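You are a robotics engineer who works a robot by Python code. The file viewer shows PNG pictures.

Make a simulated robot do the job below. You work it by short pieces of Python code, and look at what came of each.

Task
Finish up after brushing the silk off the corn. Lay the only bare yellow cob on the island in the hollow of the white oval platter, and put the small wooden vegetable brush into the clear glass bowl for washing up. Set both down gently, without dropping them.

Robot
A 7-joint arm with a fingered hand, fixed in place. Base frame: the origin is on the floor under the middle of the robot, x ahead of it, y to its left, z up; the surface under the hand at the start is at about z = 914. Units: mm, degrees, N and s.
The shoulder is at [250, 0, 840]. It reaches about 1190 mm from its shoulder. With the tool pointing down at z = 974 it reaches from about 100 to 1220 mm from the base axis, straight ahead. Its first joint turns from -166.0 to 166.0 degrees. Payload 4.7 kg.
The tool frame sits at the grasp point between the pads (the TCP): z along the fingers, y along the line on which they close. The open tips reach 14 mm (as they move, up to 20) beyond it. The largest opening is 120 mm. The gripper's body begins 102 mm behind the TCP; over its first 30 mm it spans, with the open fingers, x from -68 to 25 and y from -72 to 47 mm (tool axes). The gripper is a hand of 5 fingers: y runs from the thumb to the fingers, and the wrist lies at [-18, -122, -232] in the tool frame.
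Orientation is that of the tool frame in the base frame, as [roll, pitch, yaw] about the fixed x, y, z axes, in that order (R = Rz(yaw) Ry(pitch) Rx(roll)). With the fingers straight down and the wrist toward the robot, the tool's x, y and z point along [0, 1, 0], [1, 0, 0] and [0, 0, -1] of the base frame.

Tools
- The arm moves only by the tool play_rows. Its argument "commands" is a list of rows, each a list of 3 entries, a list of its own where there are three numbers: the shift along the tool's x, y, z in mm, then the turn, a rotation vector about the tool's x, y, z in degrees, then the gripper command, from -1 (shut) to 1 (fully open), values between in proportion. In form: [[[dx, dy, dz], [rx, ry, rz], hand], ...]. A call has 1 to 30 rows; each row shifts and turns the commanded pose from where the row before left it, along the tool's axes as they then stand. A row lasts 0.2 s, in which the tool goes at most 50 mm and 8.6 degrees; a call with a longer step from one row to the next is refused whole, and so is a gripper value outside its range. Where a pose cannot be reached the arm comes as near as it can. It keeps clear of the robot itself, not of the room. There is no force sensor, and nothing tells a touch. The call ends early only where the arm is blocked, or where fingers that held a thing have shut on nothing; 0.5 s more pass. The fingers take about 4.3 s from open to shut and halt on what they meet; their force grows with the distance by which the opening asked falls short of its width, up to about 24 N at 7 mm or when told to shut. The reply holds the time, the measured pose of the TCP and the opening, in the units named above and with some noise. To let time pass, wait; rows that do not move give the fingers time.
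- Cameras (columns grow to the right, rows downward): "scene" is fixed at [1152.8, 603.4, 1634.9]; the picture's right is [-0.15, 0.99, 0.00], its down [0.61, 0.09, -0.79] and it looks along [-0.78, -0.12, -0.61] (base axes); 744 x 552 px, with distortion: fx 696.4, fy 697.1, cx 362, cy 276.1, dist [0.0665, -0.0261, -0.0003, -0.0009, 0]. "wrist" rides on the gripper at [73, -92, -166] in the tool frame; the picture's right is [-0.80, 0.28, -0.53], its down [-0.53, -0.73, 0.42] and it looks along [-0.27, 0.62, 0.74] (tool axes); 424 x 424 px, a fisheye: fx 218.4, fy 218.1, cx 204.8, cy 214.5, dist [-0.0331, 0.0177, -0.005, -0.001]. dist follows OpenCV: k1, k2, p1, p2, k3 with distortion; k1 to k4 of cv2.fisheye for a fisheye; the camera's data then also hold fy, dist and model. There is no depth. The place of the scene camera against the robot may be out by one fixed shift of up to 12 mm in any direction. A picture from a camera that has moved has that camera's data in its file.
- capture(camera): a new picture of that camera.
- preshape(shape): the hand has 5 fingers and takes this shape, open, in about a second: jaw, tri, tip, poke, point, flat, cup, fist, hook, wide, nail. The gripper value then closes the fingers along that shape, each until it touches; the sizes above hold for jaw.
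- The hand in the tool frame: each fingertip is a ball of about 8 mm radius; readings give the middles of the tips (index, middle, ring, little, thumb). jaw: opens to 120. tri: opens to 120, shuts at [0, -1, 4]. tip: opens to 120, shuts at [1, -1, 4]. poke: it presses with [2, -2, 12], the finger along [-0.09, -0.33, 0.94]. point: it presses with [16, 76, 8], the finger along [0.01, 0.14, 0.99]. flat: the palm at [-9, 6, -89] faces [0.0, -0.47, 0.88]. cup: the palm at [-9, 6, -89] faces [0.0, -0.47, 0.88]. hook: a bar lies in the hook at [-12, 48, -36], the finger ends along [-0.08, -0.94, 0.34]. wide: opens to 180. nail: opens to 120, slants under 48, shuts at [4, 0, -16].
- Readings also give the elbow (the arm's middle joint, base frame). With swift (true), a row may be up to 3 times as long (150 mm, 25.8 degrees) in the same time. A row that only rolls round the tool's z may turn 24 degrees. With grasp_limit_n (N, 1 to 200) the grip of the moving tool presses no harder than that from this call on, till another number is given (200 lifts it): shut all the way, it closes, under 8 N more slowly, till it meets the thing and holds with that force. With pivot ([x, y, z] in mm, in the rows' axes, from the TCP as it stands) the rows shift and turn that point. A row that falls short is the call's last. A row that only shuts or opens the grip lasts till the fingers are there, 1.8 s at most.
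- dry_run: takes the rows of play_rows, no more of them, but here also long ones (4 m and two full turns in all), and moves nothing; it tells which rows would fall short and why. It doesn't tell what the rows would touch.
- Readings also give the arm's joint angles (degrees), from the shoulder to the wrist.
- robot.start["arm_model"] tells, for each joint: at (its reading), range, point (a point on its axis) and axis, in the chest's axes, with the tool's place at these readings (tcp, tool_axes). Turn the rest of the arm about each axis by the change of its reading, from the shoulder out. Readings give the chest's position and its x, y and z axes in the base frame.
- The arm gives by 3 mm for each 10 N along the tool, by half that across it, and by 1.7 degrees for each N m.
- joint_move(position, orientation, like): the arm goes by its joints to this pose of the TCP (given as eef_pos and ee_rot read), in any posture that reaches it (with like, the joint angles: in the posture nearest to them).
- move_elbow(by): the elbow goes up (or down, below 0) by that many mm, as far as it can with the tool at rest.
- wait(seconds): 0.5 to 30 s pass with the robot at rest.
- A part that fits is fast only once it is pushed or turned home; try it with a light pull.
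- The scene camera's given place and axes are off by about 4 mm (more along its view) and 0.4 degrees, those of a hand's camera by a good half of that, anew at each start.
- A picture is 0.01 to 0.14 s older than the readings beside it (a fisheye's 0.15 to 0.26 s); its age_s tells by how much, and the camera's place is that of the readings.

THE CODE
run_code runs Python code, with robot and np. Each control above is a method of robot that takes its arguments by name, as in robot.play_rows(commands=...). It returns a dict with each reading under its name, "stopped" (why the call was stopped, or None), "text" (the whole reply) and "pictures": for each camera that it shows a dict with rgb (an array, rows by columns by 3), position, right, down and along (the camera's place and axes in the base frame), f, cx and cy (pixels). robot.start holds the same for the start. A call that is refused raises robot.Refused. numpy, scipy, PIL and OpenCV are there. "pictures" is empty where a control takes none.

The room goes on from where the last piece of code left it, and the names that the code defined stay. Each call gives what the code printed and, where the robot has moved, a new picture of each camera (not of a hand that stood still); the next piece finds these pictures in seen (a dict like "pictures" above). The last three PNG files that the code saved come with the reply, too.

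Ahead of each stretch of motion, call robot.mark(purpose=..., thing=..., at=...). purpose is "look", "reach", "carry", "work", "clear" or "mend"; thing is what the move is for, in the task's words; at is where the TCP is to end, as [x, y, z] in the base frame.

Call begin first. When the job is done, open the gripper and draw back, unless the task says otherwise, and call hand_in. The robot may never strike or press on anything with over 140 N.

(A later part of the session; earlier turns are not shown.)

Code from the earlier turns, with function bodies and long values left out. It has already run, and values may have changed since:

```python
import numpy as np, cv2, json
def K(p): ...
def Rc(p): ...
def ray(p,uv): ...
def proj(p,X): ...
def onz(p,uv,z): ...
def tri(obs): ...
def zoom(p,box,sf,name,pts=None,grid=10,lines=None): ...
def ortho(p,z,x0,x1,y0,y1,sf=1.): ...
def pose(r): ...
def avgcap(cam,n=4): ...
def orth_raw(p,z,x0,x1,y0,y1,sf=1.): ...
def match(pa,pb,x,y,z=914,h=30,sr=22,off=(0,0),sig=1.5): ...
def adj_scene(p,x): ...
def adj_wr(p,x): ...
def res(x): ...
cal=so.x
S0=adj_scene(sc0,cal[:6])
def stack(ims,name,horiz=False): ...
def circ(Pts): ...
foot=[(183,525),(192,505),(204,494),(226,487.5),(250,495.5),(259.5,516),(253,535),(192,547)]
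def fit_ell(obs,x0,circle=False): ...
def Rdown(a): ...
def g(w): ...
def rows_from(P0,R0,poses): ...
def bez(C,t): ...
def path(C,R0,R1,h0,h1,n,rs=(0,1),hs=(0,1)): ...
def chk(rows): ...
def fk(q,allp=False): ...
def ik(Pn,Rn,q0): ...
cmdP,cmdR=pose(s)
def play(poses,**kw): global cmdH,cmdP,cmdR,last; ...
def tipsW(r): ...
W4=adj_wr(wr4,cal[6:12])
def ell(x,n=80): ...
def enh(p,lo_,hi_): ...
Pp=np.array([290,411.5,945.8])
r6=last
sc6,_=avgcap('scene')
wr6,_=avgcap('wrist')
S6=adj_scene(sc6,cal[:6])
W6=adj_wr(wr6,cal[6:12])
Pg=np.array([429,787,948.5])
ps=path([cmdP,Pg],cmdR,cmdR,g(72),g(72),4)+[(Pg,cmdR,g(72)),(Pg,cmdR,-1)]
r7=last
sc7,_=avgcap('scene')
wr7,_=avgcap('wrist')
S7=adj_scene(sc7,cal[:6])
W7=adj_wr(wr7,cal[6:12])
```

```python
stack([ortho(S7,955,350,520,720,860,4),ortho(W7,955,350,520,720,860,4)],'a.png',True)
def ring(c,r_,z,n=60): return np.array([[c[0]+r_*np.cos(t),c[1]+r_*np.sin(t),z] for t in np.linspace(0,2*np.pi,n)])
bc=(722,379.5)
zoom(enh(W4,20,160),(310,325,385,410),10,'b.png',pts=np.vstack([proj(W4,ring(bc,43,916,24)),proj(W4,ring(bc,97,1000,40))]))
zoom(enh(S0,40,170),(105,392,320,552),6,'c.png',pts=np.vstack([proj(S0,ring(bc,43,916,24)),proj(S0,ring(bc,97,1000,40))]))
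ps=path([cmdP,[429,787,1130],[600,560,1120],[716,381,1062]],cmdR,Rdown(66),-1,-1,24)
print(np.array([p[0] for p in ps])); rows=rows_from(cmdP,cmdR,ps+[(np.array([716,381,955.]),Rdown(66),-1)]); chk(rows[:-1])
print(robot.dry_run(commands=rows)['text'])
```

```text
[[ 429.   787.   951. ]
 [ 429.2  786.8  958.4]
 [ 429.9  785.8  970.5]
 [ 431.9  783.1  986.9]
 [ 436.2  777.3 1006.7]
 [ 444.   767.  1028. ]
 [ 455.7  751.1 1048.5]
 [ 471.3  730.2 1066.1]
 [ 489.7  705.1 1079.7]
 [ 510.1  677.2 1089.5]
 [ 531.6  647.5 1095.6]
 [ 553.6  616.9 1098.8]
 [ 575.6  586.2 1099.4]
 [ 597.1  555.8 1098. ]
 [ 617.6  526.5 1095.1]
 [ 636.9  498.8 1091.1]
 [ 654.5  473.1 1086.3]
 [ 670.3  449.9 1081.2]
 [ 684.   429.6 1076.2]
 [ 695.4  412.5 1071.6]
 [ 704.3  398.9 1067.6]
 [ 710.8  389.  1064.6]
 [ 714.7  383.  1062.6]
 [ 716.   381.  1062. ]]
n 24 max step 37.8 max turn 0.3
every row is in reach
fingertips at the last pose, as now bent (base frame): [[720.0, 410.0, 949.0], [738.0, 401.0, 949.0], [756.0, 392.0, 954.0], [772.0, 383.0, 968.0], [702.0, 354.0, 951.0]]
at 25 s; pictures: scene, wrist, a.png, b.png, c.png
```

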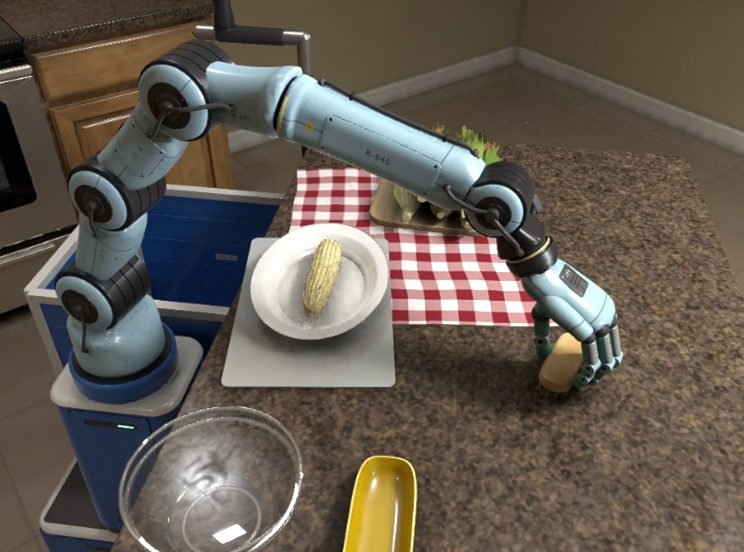

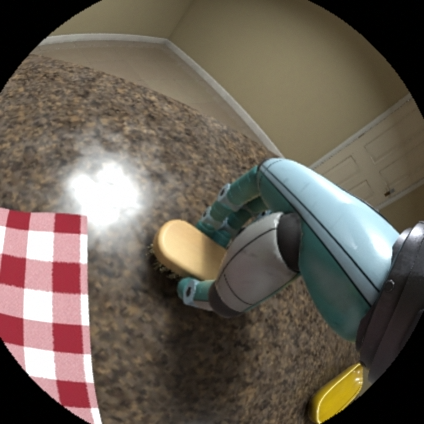

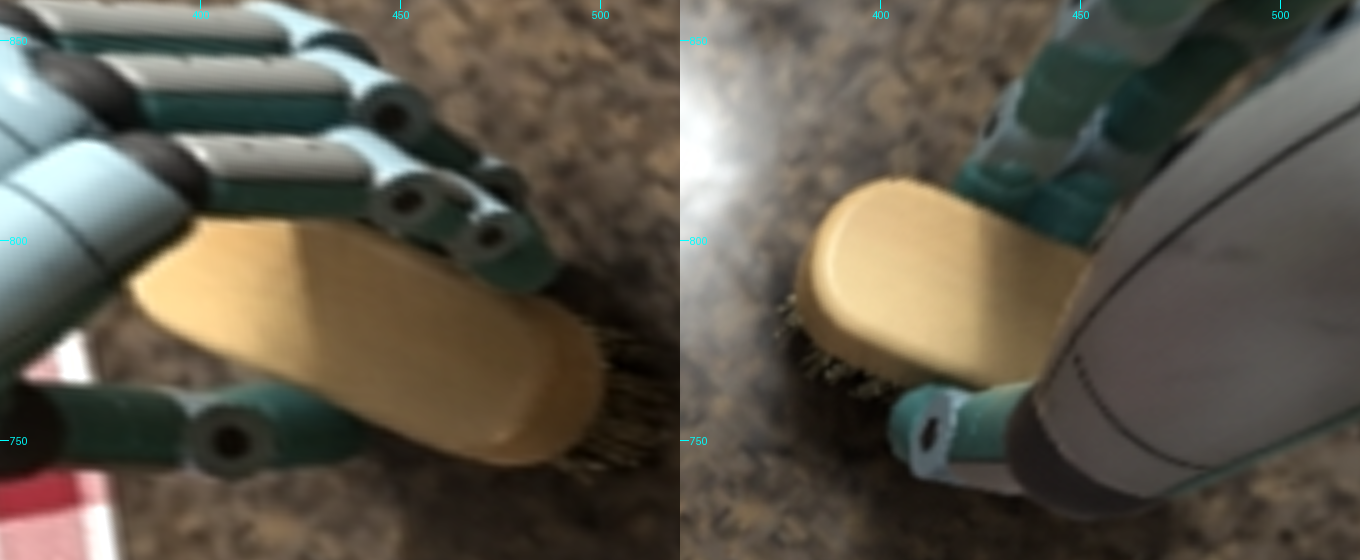

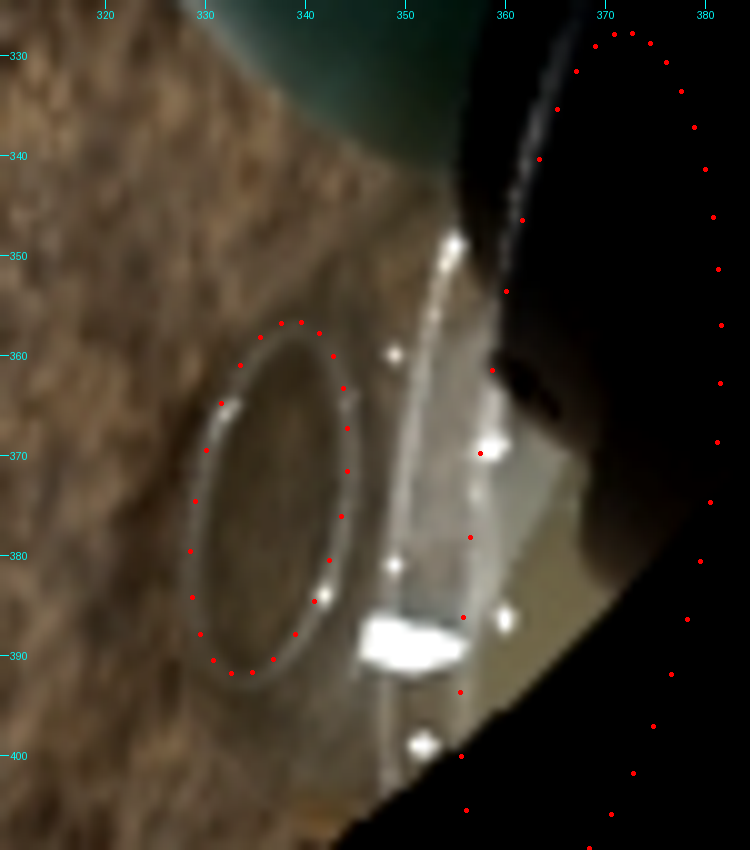

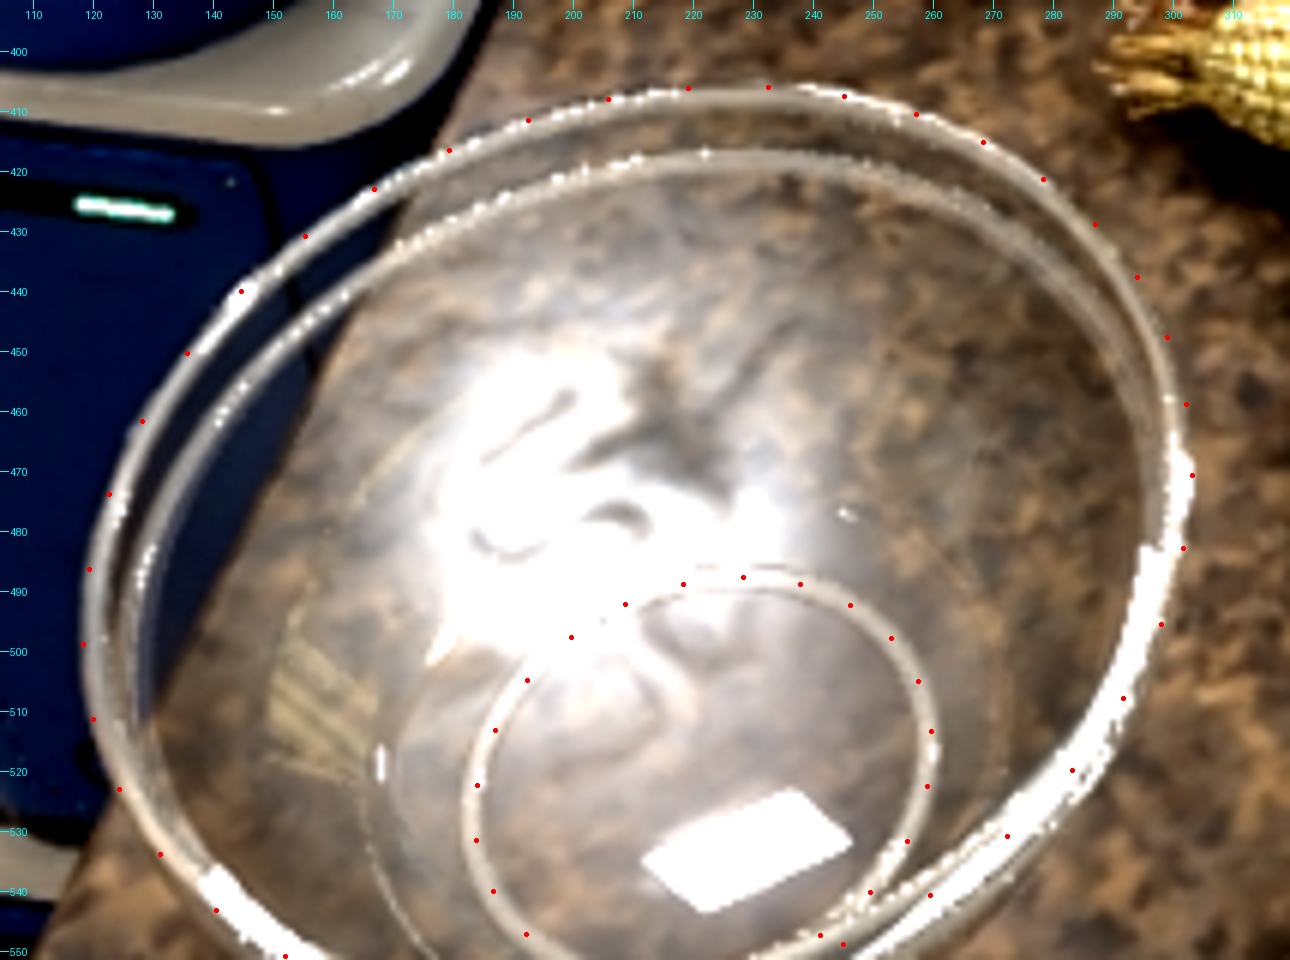

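```python
robot.mark(purpose='carry',thing='small wooden vegetable brush',at=[715.5,384,955])
ps=path([cmdP,[429,787,1140],[690,420,1170],[715.5,384,1045]],cmdR,Rdown(66),-1,-1,26)
r=play(ps)
r8=last; sc8,_=avgcap('scene'); wr8,_=avgcap('wrist',6)
S8=adj_scene(sc8,cal[:6]); W8=adj_wr(wr8,cal[6:12])
stack([zoom(W7,(110,170,300,330),4,None),zoom(W8,(110,170,300,330),4,None)],'a.png',True)
zoom(enh(W8,10,170),(80,190,290,390),6,'b.png',pts=np.vstack([proj(W8,ring(bc,43,916,16)),proj(W8,ring(bc,97,1000,30))]))
```

```text
n 26 max step 36.1 max turn 0.3
time_s: 30.2
eef_pos: [714.2, 384.0, 1043.7]
ee_rot: [-180.0, -0.1, 156.3]
grip_width: 38.3
shape: jaw
fingertips: [[7.1, 27.6, 3.5], [-13.0, 26.3, 5.1], [-33.0, 26.1, -0.6], [-51.4, 23.9, -14.2], [-0.2, -30.2, 3.9]]
joint angles: [-31.5, 0.3, 7.0, 94.0, 26.6, 50.2, -46.8]
elbow: [312.0, 38.6, 1318.9]
joints allow a turn about the tool's z of: [160.0, -100.0]
chest position: [250.7, -0.4, 840.2]
chest axes: [[1.0, 0.0, -0.0001], [0.0, 1.0, -0.0001], [0.0001, 0.0001, 1.0]]
cmd [ 715.5  384.  1045. ] stopped None
at 30 s; pictures: scene, wrist, a.png, b.png
```

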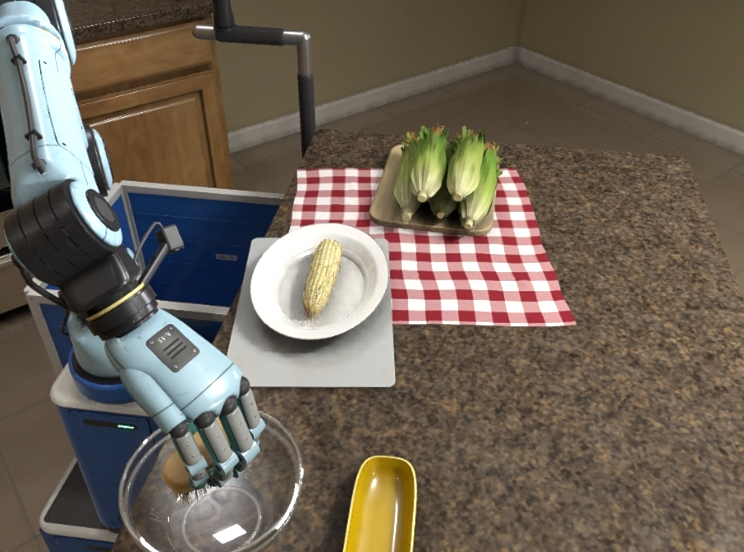

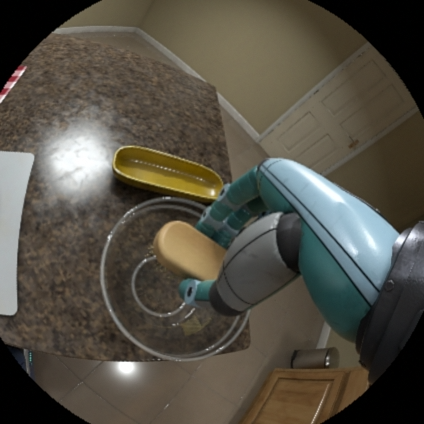

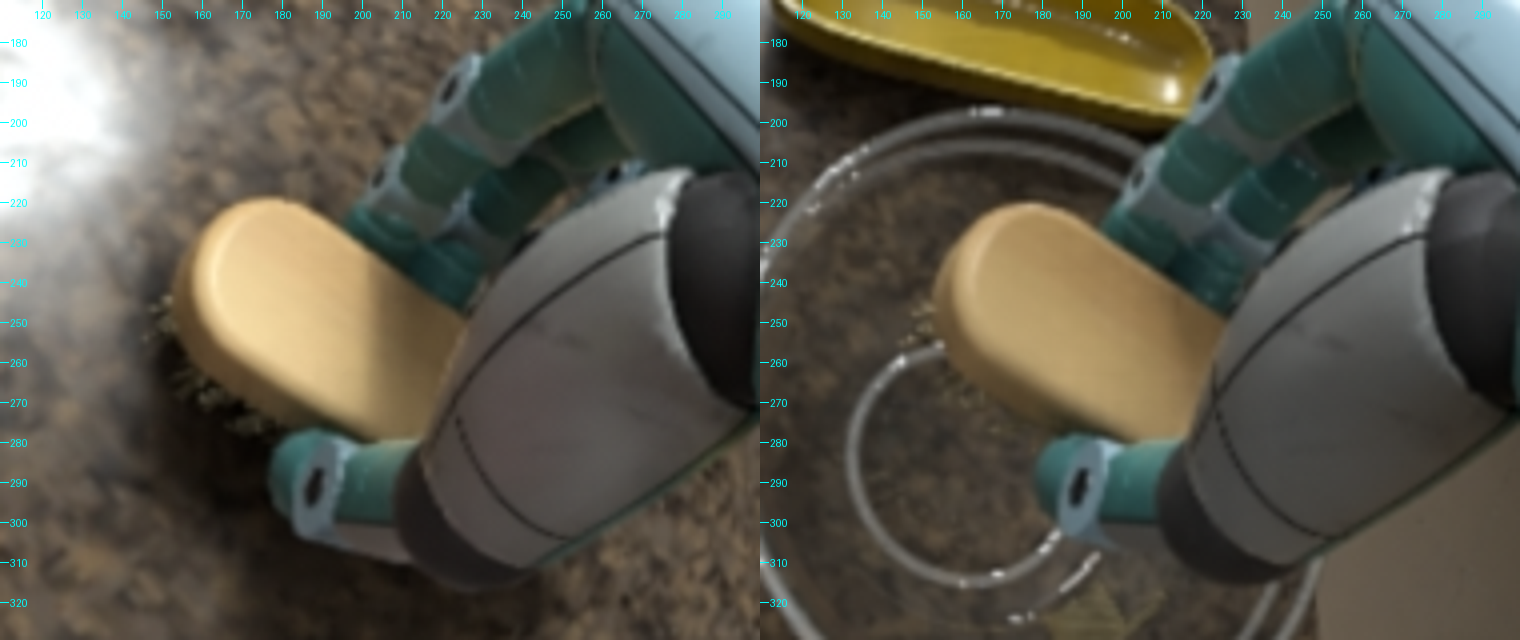

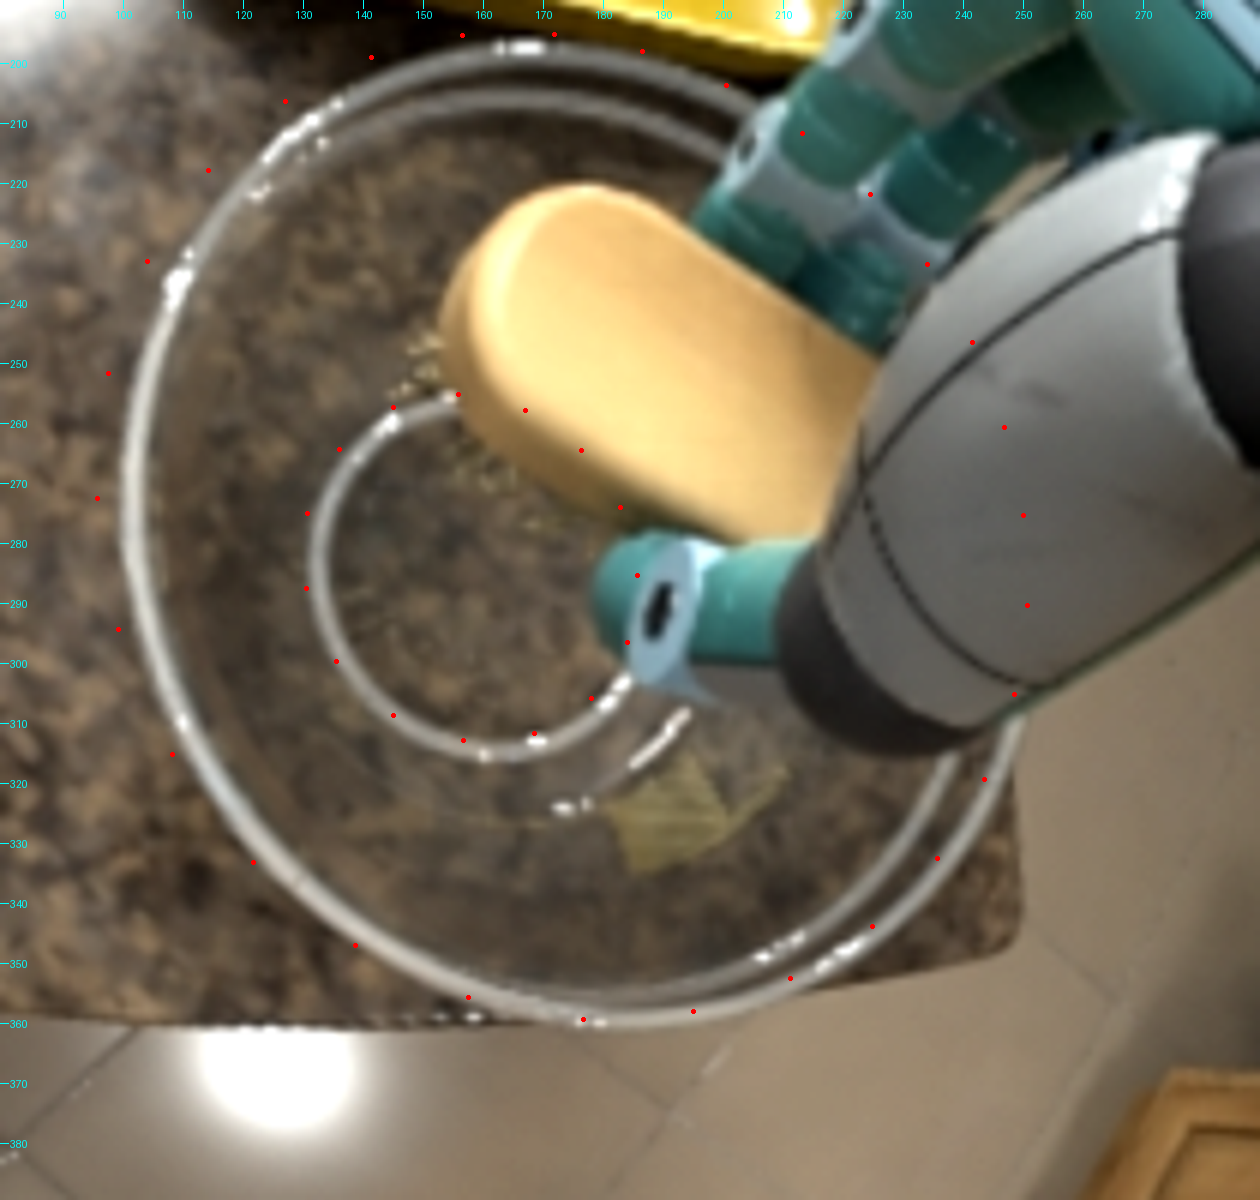

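```python
rimW8=[(167,197.3),(131,209.5),(109,237),(101.5,270),(109.5,310),(129,336.5),(158,356),(185,359.5),(220,347.5),(240,329),(248,311),(195,203)]
footW8=[(154,255.7),(144.5,260),(135,271),(132.3,285),(137.5,301),(148,311),(160,315),(169,313),(180.5,306.5)]
rim2=[(120,500),(124.5,475),(144.5,441),(166,423.7),(191,412.5),(215,407.5),(240,407),(269,416),(290,434),(299,458),(301,472),(296,495),(286,517),(265,537),(130,530)]
print('rim',fit_ell([(S0,rim2),(W8,rimW8)],[722,379,1000,95],True))
print('foot',fit_ell([(S0,foot),(W8,footW8)],[722,379,916,43],True))
for z in (914,917,920): print(z,circ(onz(W8,footW8,z)))
for z in (998,1002,1006): print(z,circ(onz(W8,rimW8,z)))
for x,y in [(570,330),(580,480),(600,680),(660,660),(680,490),(560,640)]:
    print(x,y,match(S8,W8,x,y,z=914.6,sr=10,h=20))
for z in (918,921,924,927,930):
    a=onz(S0,[(168,518),(166,527),(170,540),(176,550),(180,495),(185,486),(272,510),(268,495)],z); b=onz(W8,[(173,324),(188,313),(192,309),(155,326.5)],z)
    print(z,np.linalg.norm(a[:,:2]-[723,379.5],axis=1),np.linalg.norm(b[:,:2]-[723.5,376.5],axis=1))
stack([ortho(enh(S0,50,160),921,630,820,285,470,4),ortho(enh(W8,30,110),921,630,820,285,470,4)],'a.png',True)
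zoom(enh(S8,20,190),(135,400,300,552),7,'b.png',pts=proj(S8,tipsW(r8)))
```

```text
rim (array([ 723.9,  378.9, 1001.7,   95.3]), np.float64(2.6339178713650995))
foot (array([723.9, 378.6, 918.3,  43. ]), np.float64(1.7990737474012377))
914 (array([726.1, 378.5]), np.float64(43.757187013587114), np.float64(1.0283254471498395))
917 (array([724.9, 378. ]), np.float64(43.31422788481308), np.float64(1.0179155882052342))
920 (array([723.8, 377.5]), np.float64(42.87126875603649), np.float64(1.0075057292601812))
998 (array([726.4, 378.2]), np.float64(96.14753360397364), np.float64(1.4795219941012192))
1002 (array([724.2, 377.2]), np.float64(94.33643124340495), np.float64(1.4516526803939485))
1006 (array([722.1, 376.3]), np.float64(92.52532888282796), np.float64(1.4237833666905573))
570 330 (0, array([0., 0.]))
580 480 (0.6311187744140625, array([ 3. , -1.7], dtype=float32))
600 680 (0.8278759717941284, array([ 2.9, -2.4], dtype=float32))
660 660 (0.903386116027832, array([ 2.2, -2.6], dtype=float32))
680 490 (0.34084352850914, array([ 2.6, -2.3], dtype=float32))
560 640 (0.6666001677513123, array([ 3.4, -1.9], dtype=float32))
918 [61.8 62.  58.6 57.1 63.8 68.4 57.7 59.1] [58.5 57.9 59.6 60.1]
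921 [60.8 61.4 58.6 57.6 62.  66.4 57.7 58.4] [58.1 56.9 58.4 60.2]
924 [59.9 60.8 58.7 58.2 60.2 64.3 57.8 57.8] [57.7 55.8 57.1 60.3]
927 [59.1 60.3 58.8 58.8 58.4 62.3 58.  57.2] [57.3 54.8 55.9 60.4]
930 [58.3 59.9 59.  59.5 56.7 60.3 58.2 56.7] [56.9 53.8 54.7 60.6]
at 30 s; pictures: a.png, b.png
```

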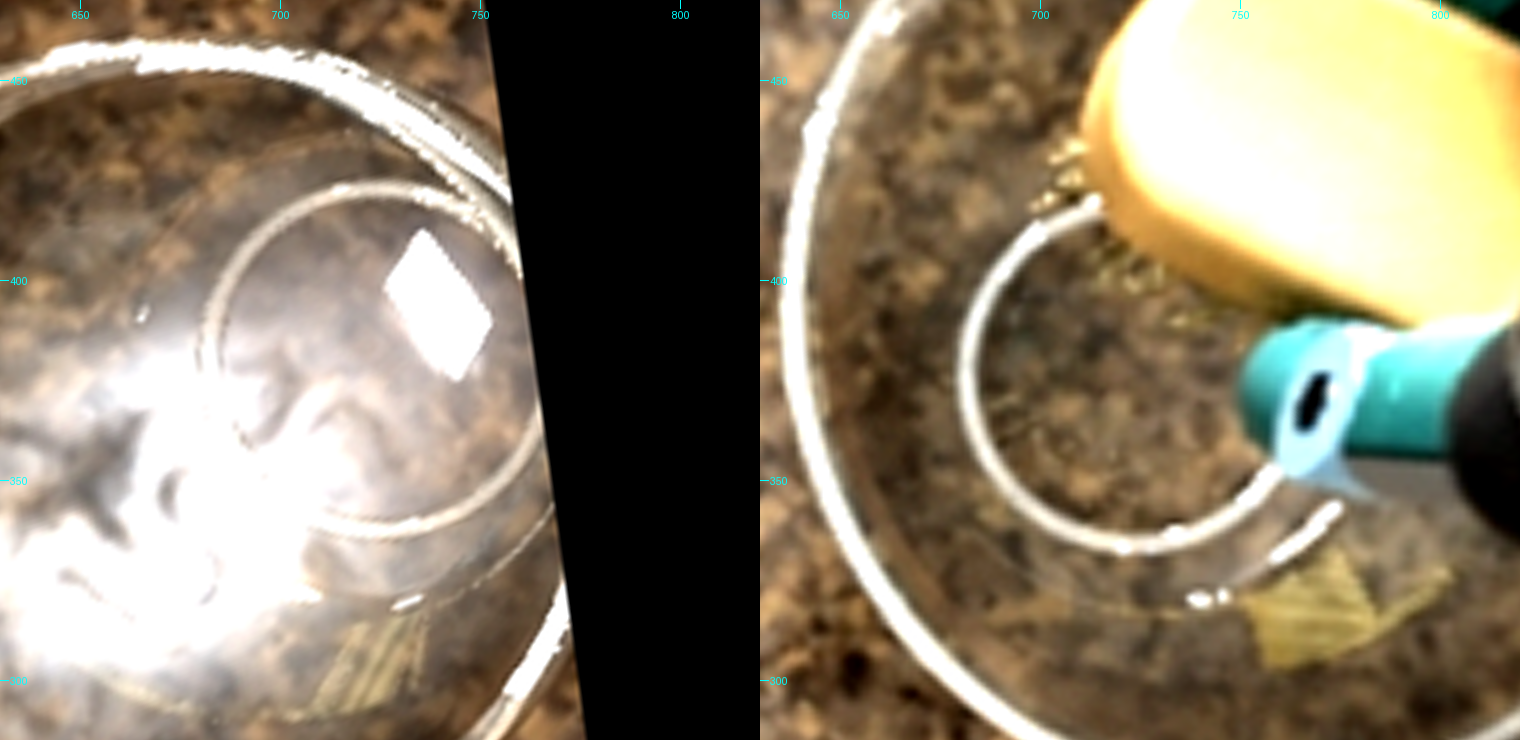

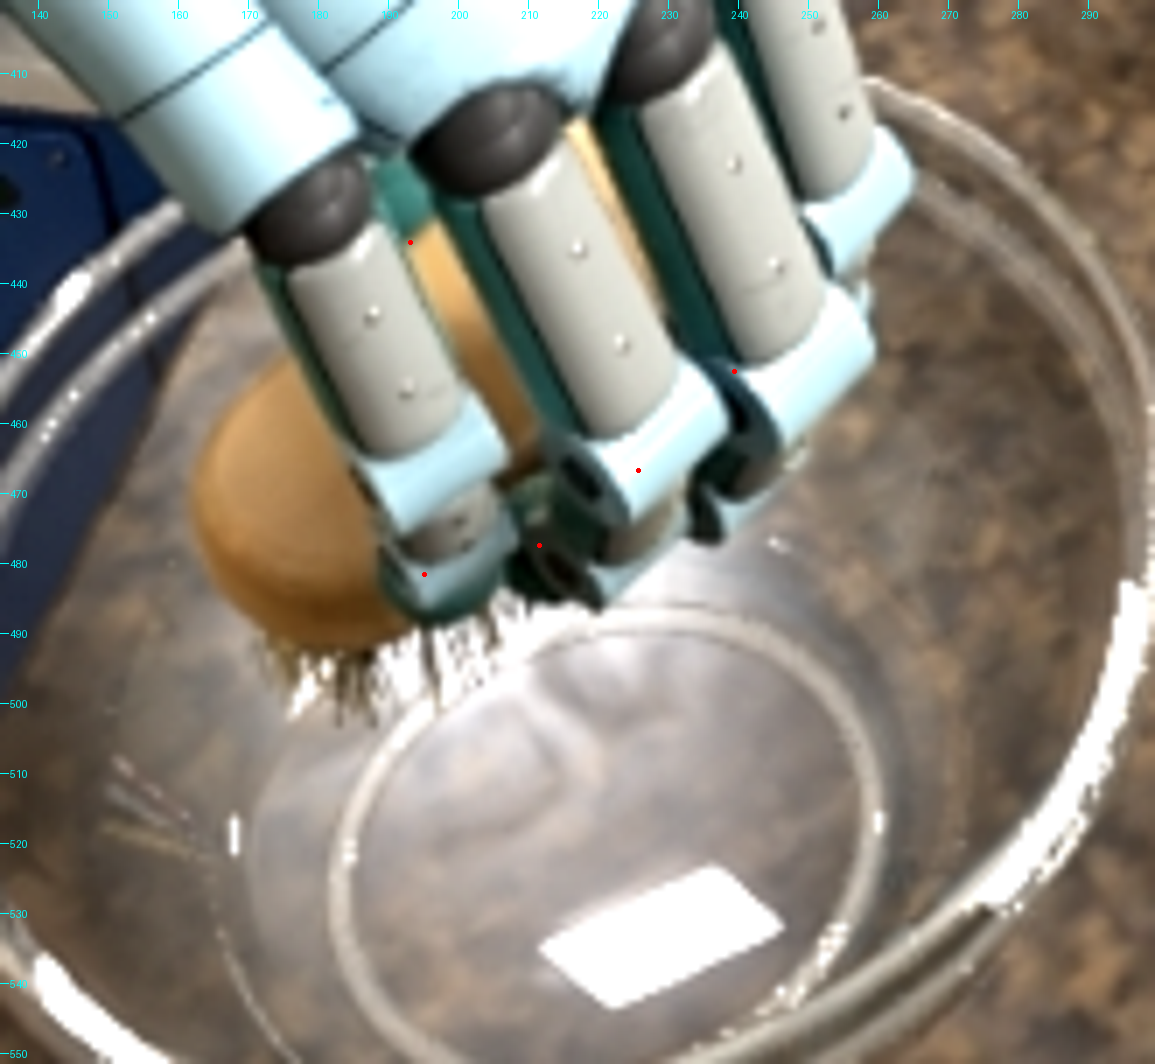

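```python
robot.mark(purpose='carry',thing='small wooden vegetable brush',at=[718.5,383,955])
zs=[1039,1025,1007,990,977,968,962,958.5,956.5,955.5]; ks=[.2,.6,.9,1,1,1,1,1,1,1]
ps=[(np.array([715.5+3*k,384-1.2*k,z]),cmdR,-1) for k,z in zip(ks,zs)]
r=play(ps)
r9=last; sc9,_=avgcap('scene'); wr9,_=avgcap('wrist',6)
S9=adj_scene(sc9,cal[:6]); W9=adj_wr(wr9,cal[6:12])
bc=(724,378.3)
stack([zoom(W8,(110,170,300,330),4,None),zoom(W9,(110,170,300,330),4,None)],'a.png',True)
zoom(enh(W9,10,170),(90,150,320,380),5,'b.png',pts=np.vstack([proj(W9,ring(bc,43,918,16)),proj(W9,ring(bc,95,1001.7,30))]))
zoom(enh(S9,20,190),(110,392,310,552),6,'c.png')
```

```text
n 10 max step 18.0 max turn 0.0
time_s: 32.7
eef_pos: [717.3, 381.5, 955.5]
ee_rot: [-180.0, -0.1, 156.3]
grip_width: 38.3
shape: jaw
fingertips: [[7.1, 27.6, 3.5], [-13.0, 26.3, 5.1], [-33.0, 26.1, -0.6], [-51.4, 23.9, -14.2], [-0.2, -30.2, 3.9]]
joint angles: [-31.2, -0.4, 12.5, 100.2, 32.0, 40.7, -54.6]
elbow: [325.5, 44.8, 1313.4]
joints allow a turn about the tool's z of: [190.0, -140.0]
chest position: [250.7, -0.4, 840.2]
chest axes: [[1.0, 0.0, -0.0001], [0.0, 1.0, -0.0001], [0.0001, 0.0001, 1.0]]
cmd [718.5 382.8 955.5] stopped None
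at 33 s; pictures: scene, wrist, a.png, b.png, c.png
```

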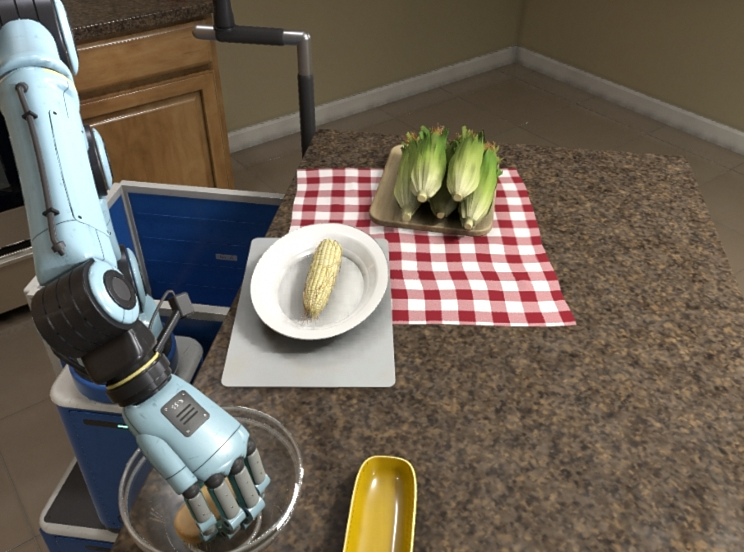

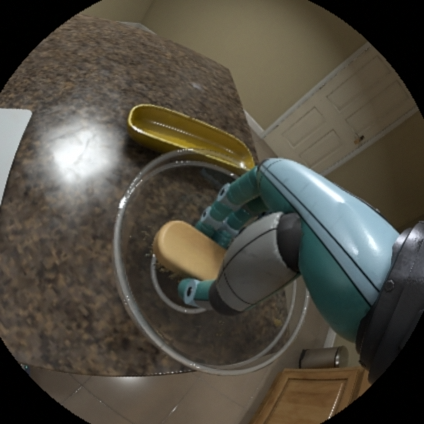

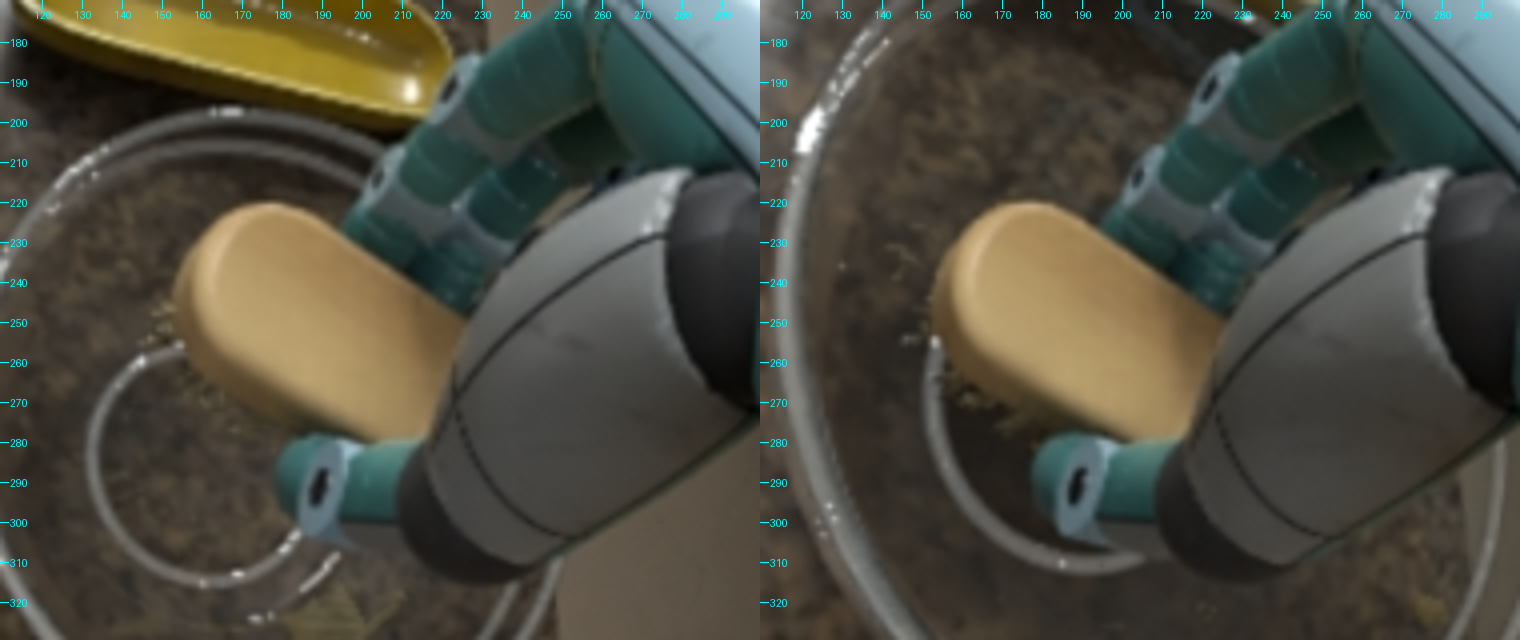

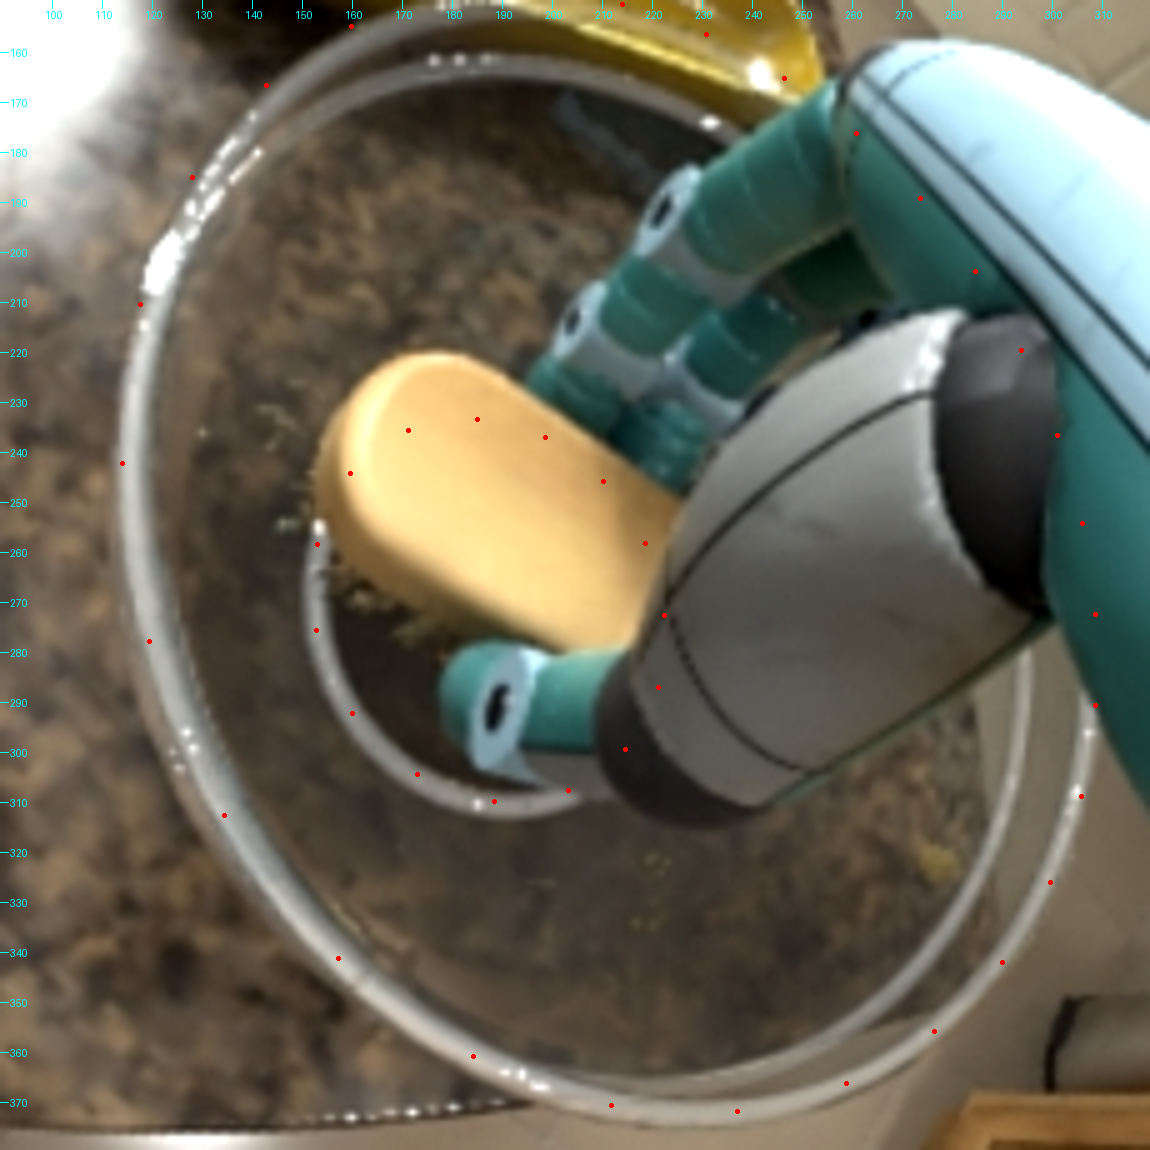

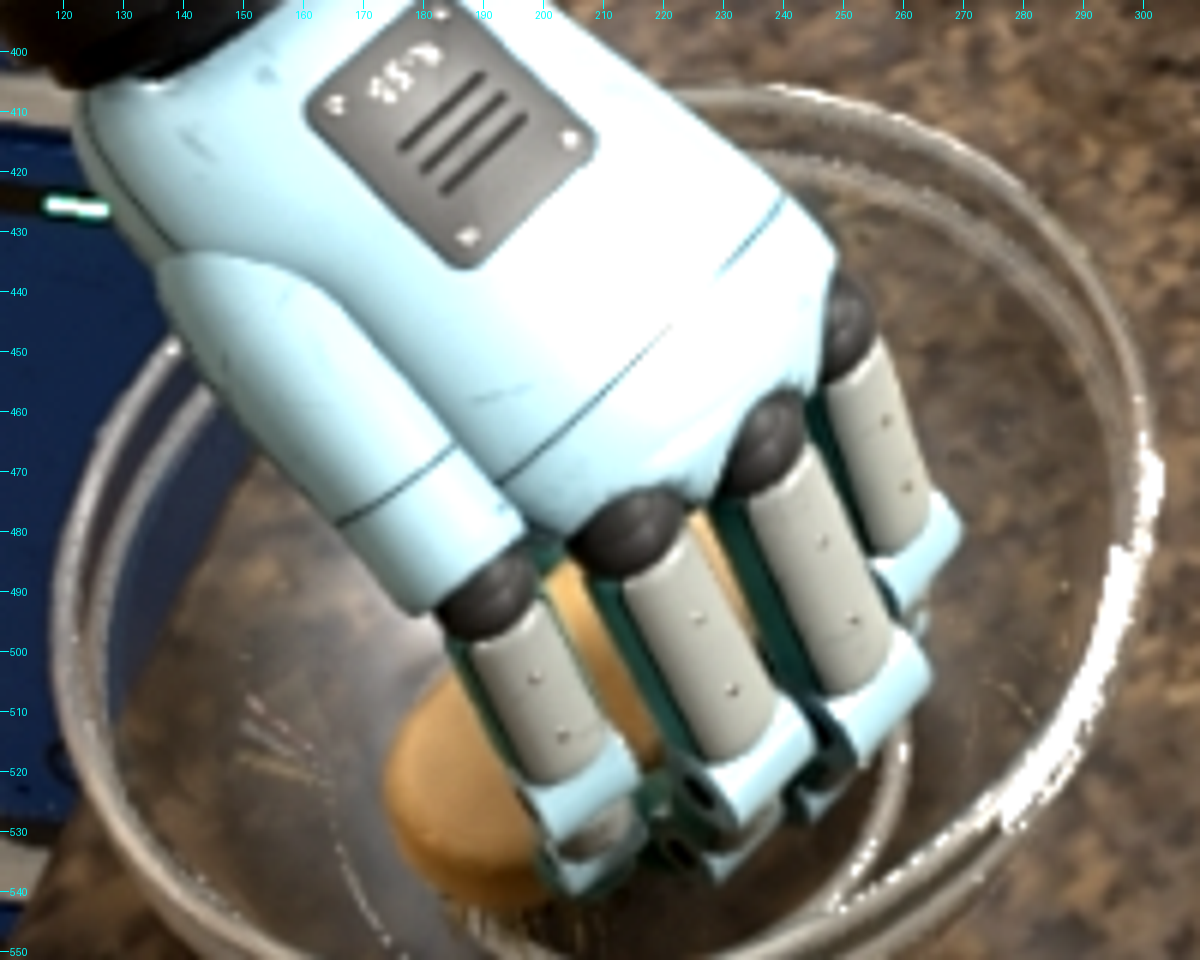

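```python
stack([zoom(enh(w,10,140),(130,215,190,295),9,None) for w in (W7,W8,W9)],'a.png',True)
stack([zoom(enh(S8,10,190),(155,450,225,510),10,None),zoom(enh(S9,10,140),(167,492,237,552),10,None)],'b.png',True)
def shift(a,b,box):
    f=lambda p:(p['rgb'][box[1]:box[3],box[0]:box[2],0].astype(np.float32))
    A,B=f(a),f(b); m=lambda I:np.clip((I-105)/30,0,1)
    A,B=m(A),m(B); Y,X=np.mgrid[:A.shape[0],:A.shape[1]]
    return [(np.round((I*X).sum()/I.sum(),2),np.round((I*Y).sum()/I.sum(),2),I.sum().round()) for I in (A,B)]
print(shift(W8,W9,(156,215,195,275)))
```

```text
[(np.float64(21.73), np.float64(29.04), np.float32(1520.0)), (np.float64(21.84), np.float64(28.84), np.float32(1514.0))]
at 33 s; pictures: a.png, b.png
```

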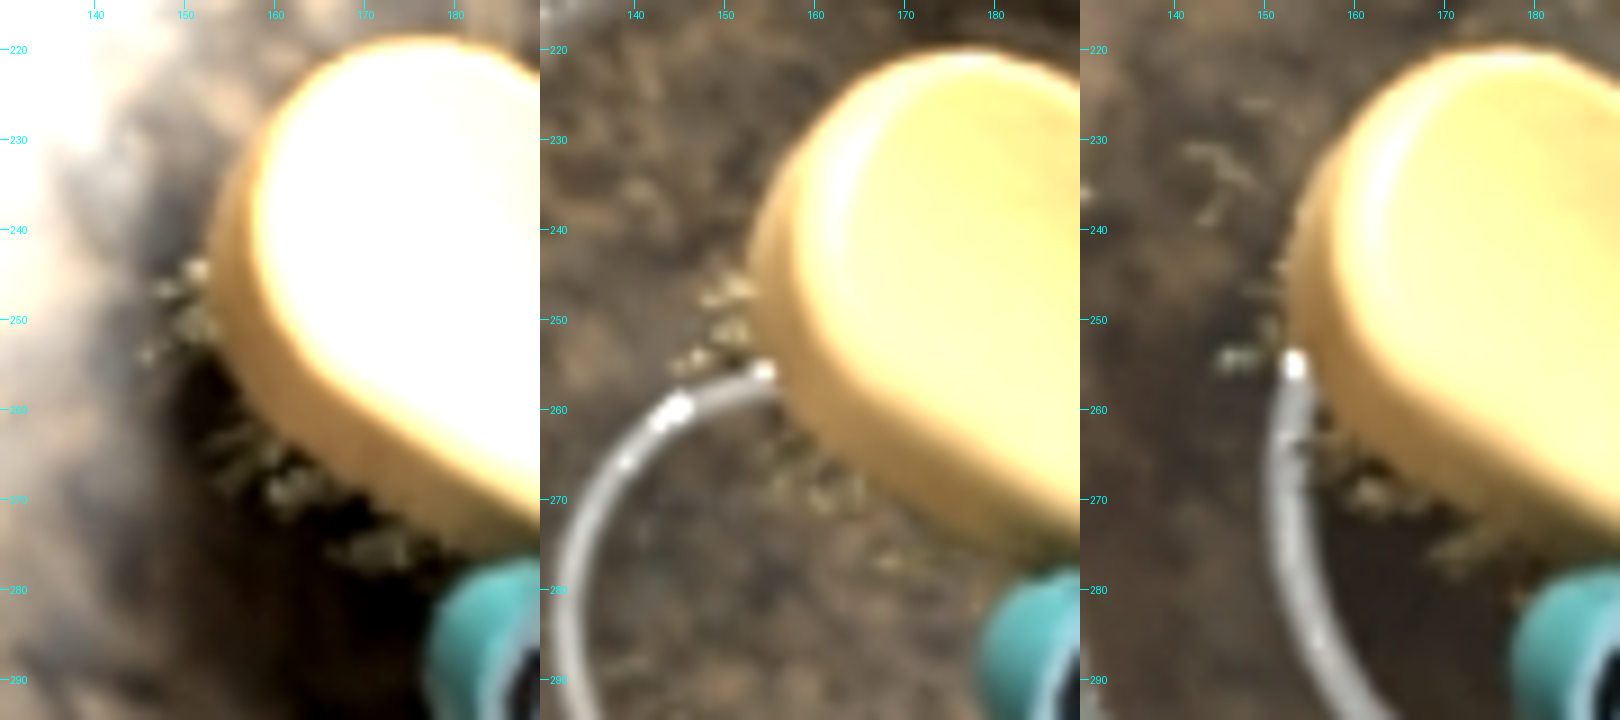

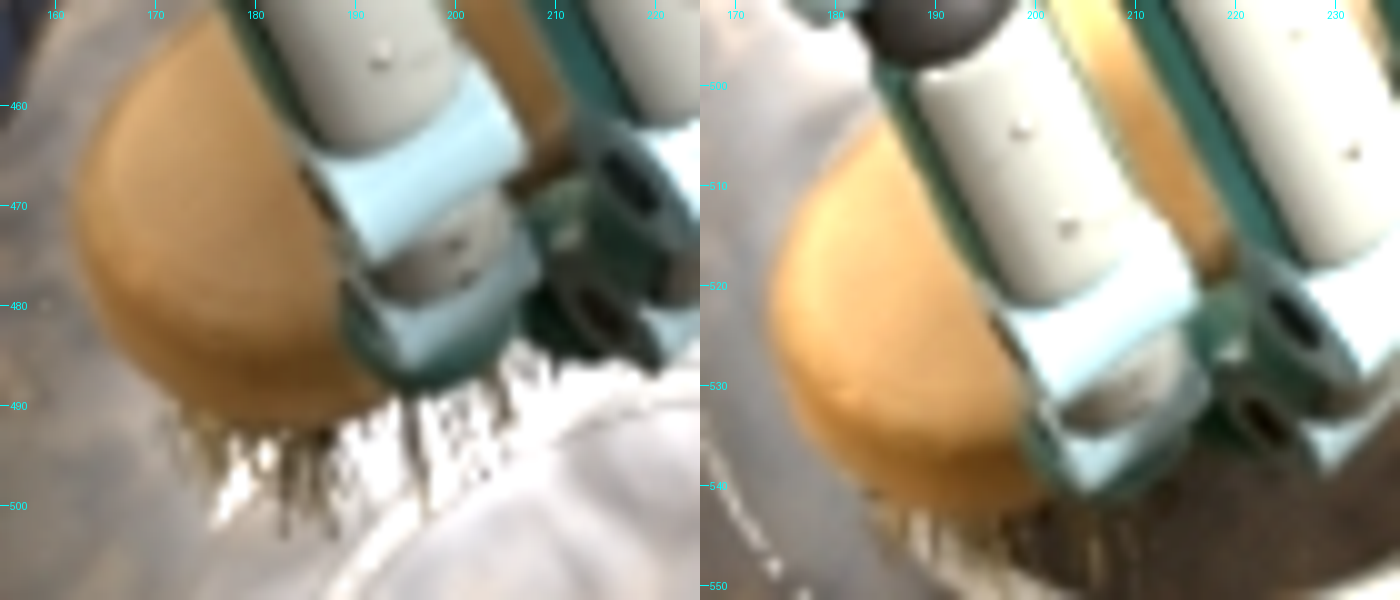

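```python
robot.mark(purpose='carry',thing='small wooden vegetable brush',at=[718.5,382.8,952.3])
r=play([(np.array([718.5,382.8,z]),cmdR,-1) for z in (953.7,952.3)])
r10=last; sc10,_=avgcap('scene'); wr10,_=avgcap('wrist',6)
S10=adj_scene(sc10,cal[:6]); W10=adj_wr(wr10,cal[6:12])
print(shift(W9,W10,(156,215,195,275)))
def flow(a,b,pts):
    A=cv2.cvtColor(a['rgb'],cv2.COLOR_RGB2GRAY); B=cv2.cvtColor(b['rgb'],cv2.COLOR_RGB2GRAY)
    p0=np.array(pts,np.float32).reshape(-1,1,2); p1,_,_=cv2.calcOpticalFlowPyrLK(A,B,p0,None,winSize=(17,17),maxLevel=1); return (p1-p0).reshape(-1,2)
np.set_printoptions(precision=2)
print('scene flow hand,knuckle,brush,rim',flow(S9,S10,[(185,413),(215,480),(180,530),(298,470)]))
print('expected',proj(S9,[760,360,952.3])-proj(S9,[760,360,955.5]))
print('wrist flow brush, thumb',flow(W9,W10,[(165,225),(160,255),(188,291)]))
stack([zoom(W9,(110,170,300,330),4,None),zoom(W10,(110,170,300,330),4,None)],'a.png',True)
```

```text
n 2 max step 1.8 max turn 0.0
time_s: 33.3
eef_pos: [716.9, 382.7, 953.2]
ee_rot: [-180.0, -0.1, 156.3]
grip_width: 38.3
shape: jaw
fingertips: [[7.1, 27.6, 3.5], [-13.0, 26.3, 5.1], [-33.0, 26.1, -0.6], [-51.4, 23.9, -14.2], [-0.2, -30.2, 3.9]]
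joint angles: [-31.3, -0.3, 12.7, 100.3, 32.2, 40.4, -54.9]
elbow: [331.4, 47.5, 1310.5]
joints allow a turn about the tool's z of: [20.0, -140.0]
chest position: [250.7, -0.4, 840.2]
chest axes: [[1.0, 0.0, -0.0001], [0.0, 1.0, -0.0001], [0.0001, 0.0001, 1.0]]
cmd [718.5 382.8 952.3] stopped None
[(np.float64(21.84), np.float64(28.84), np.float32(1514.0)), (np.float64(21.84), np.float64(28.84), np.float32(1512.0))]
scene flow hand,knuckle,brush,rim [[ 0.5   1.4 ]
 [ 0.43  1.36]
 [ 0.59  1.21]
 [-0.    0.  ]]
expected [[0.43 1.7 ]]
wrist flow brush, thumb [[ 0.07  0.04]
 [ 0.38  0.11]
 [ 0.01 -0.03]]
at 33 s; pictures: scene, wrist, a.png
```

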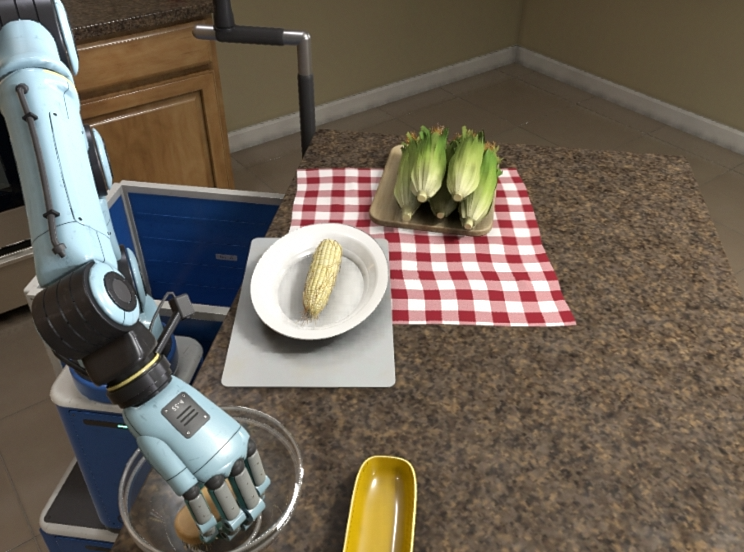

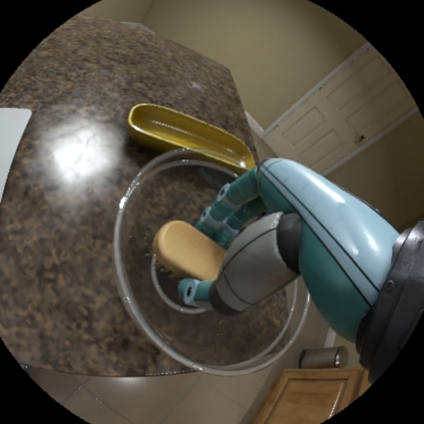

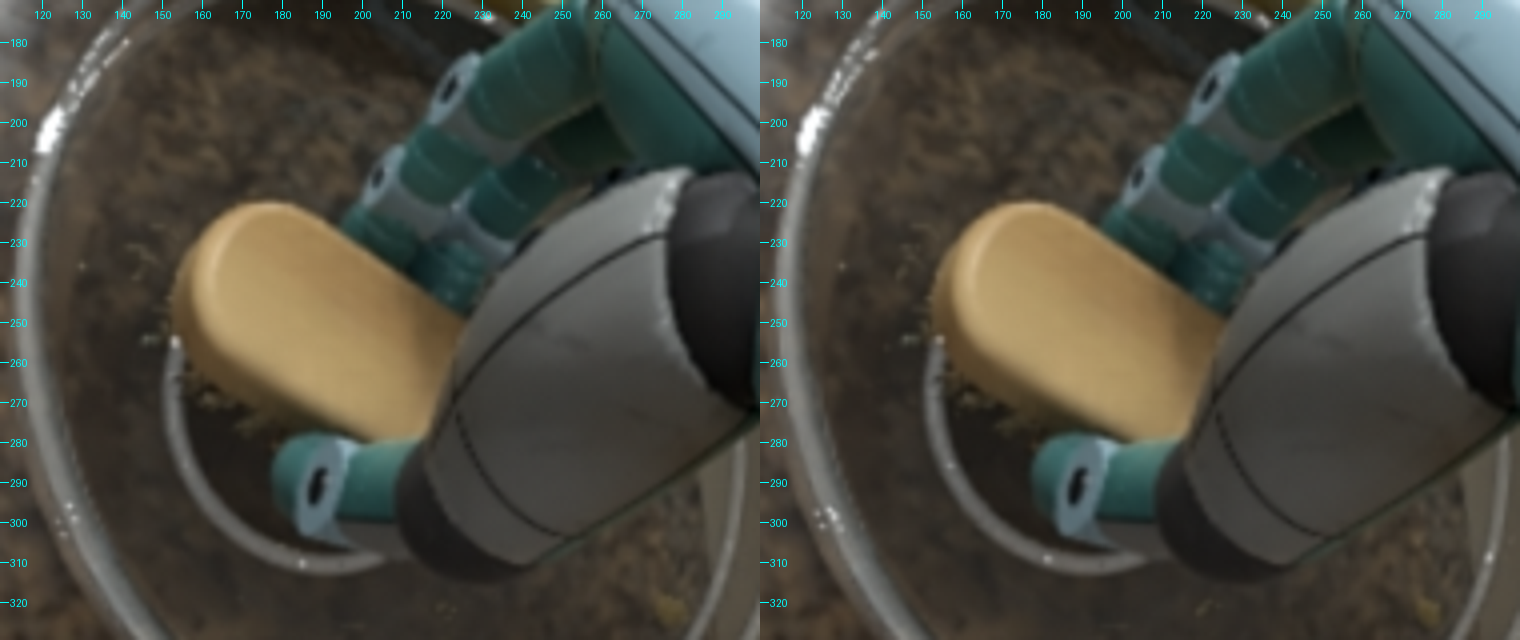

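```python
robot.mark(purpose='clear',thing='small wooden vegetable brush',at=[718.5,382.8,950])
Pp=np.array([718.5,382.8,950.])
r=play([(Pp,cmdR,-1),(Pp,cmdR,-1),(Pp,cmdR,g(46)),(Pp,cmdR,g(62))])
r11=last; sc11,_=avgcap('scene'); wr11,_=avgcap('wrist',4)
S11=adj_scene(sc11,cal[:6]); W11=adj_wr(wr11,cal[6:12])
stack([zoom(W10,(110,170,300,330),4,None),zoom(W11,(110,170,300,330),4,None)],'a.png',True)
zoom(enh(S11,20,190),(110,392,310,552),6,'c.png')
```

```text
n 4 max step 2.3 max turn 0.0
time_s: 35.4
eef_pos: [717.5, 383.8, 950.3]
ee_rot: [-180.0, -0.1, 156.3]
grip_width: 61.2
shape: jaw
fingertips: [[6.3, 39.2, 5.1], [-12.9, 39.9, 5.2], [-32.9, 39.7, 0.0], [-51.6, 42.5, -13.9], [-0.7, -40.9, 4.3]]
joint angles: [-31.2, -0.2, 12.9, 100.4, 32.5, 40.1, -55.2]
elbow: [330.0, 48.8, 1309.7]
joints allow a turn about the tool's z of: [20.0, -140.0]
chest position: [250.7, -0.4, 840.2]
chest axes: [[1.0, 0.0, -0.0001], [0.0, 1.0, -0.0001], [0.0001, 0.0001, 1.0]]
cmd [718.5 382.8 950. ] stopped None
at 35 s; pictures: scene, wrist, a.png, c.png
```

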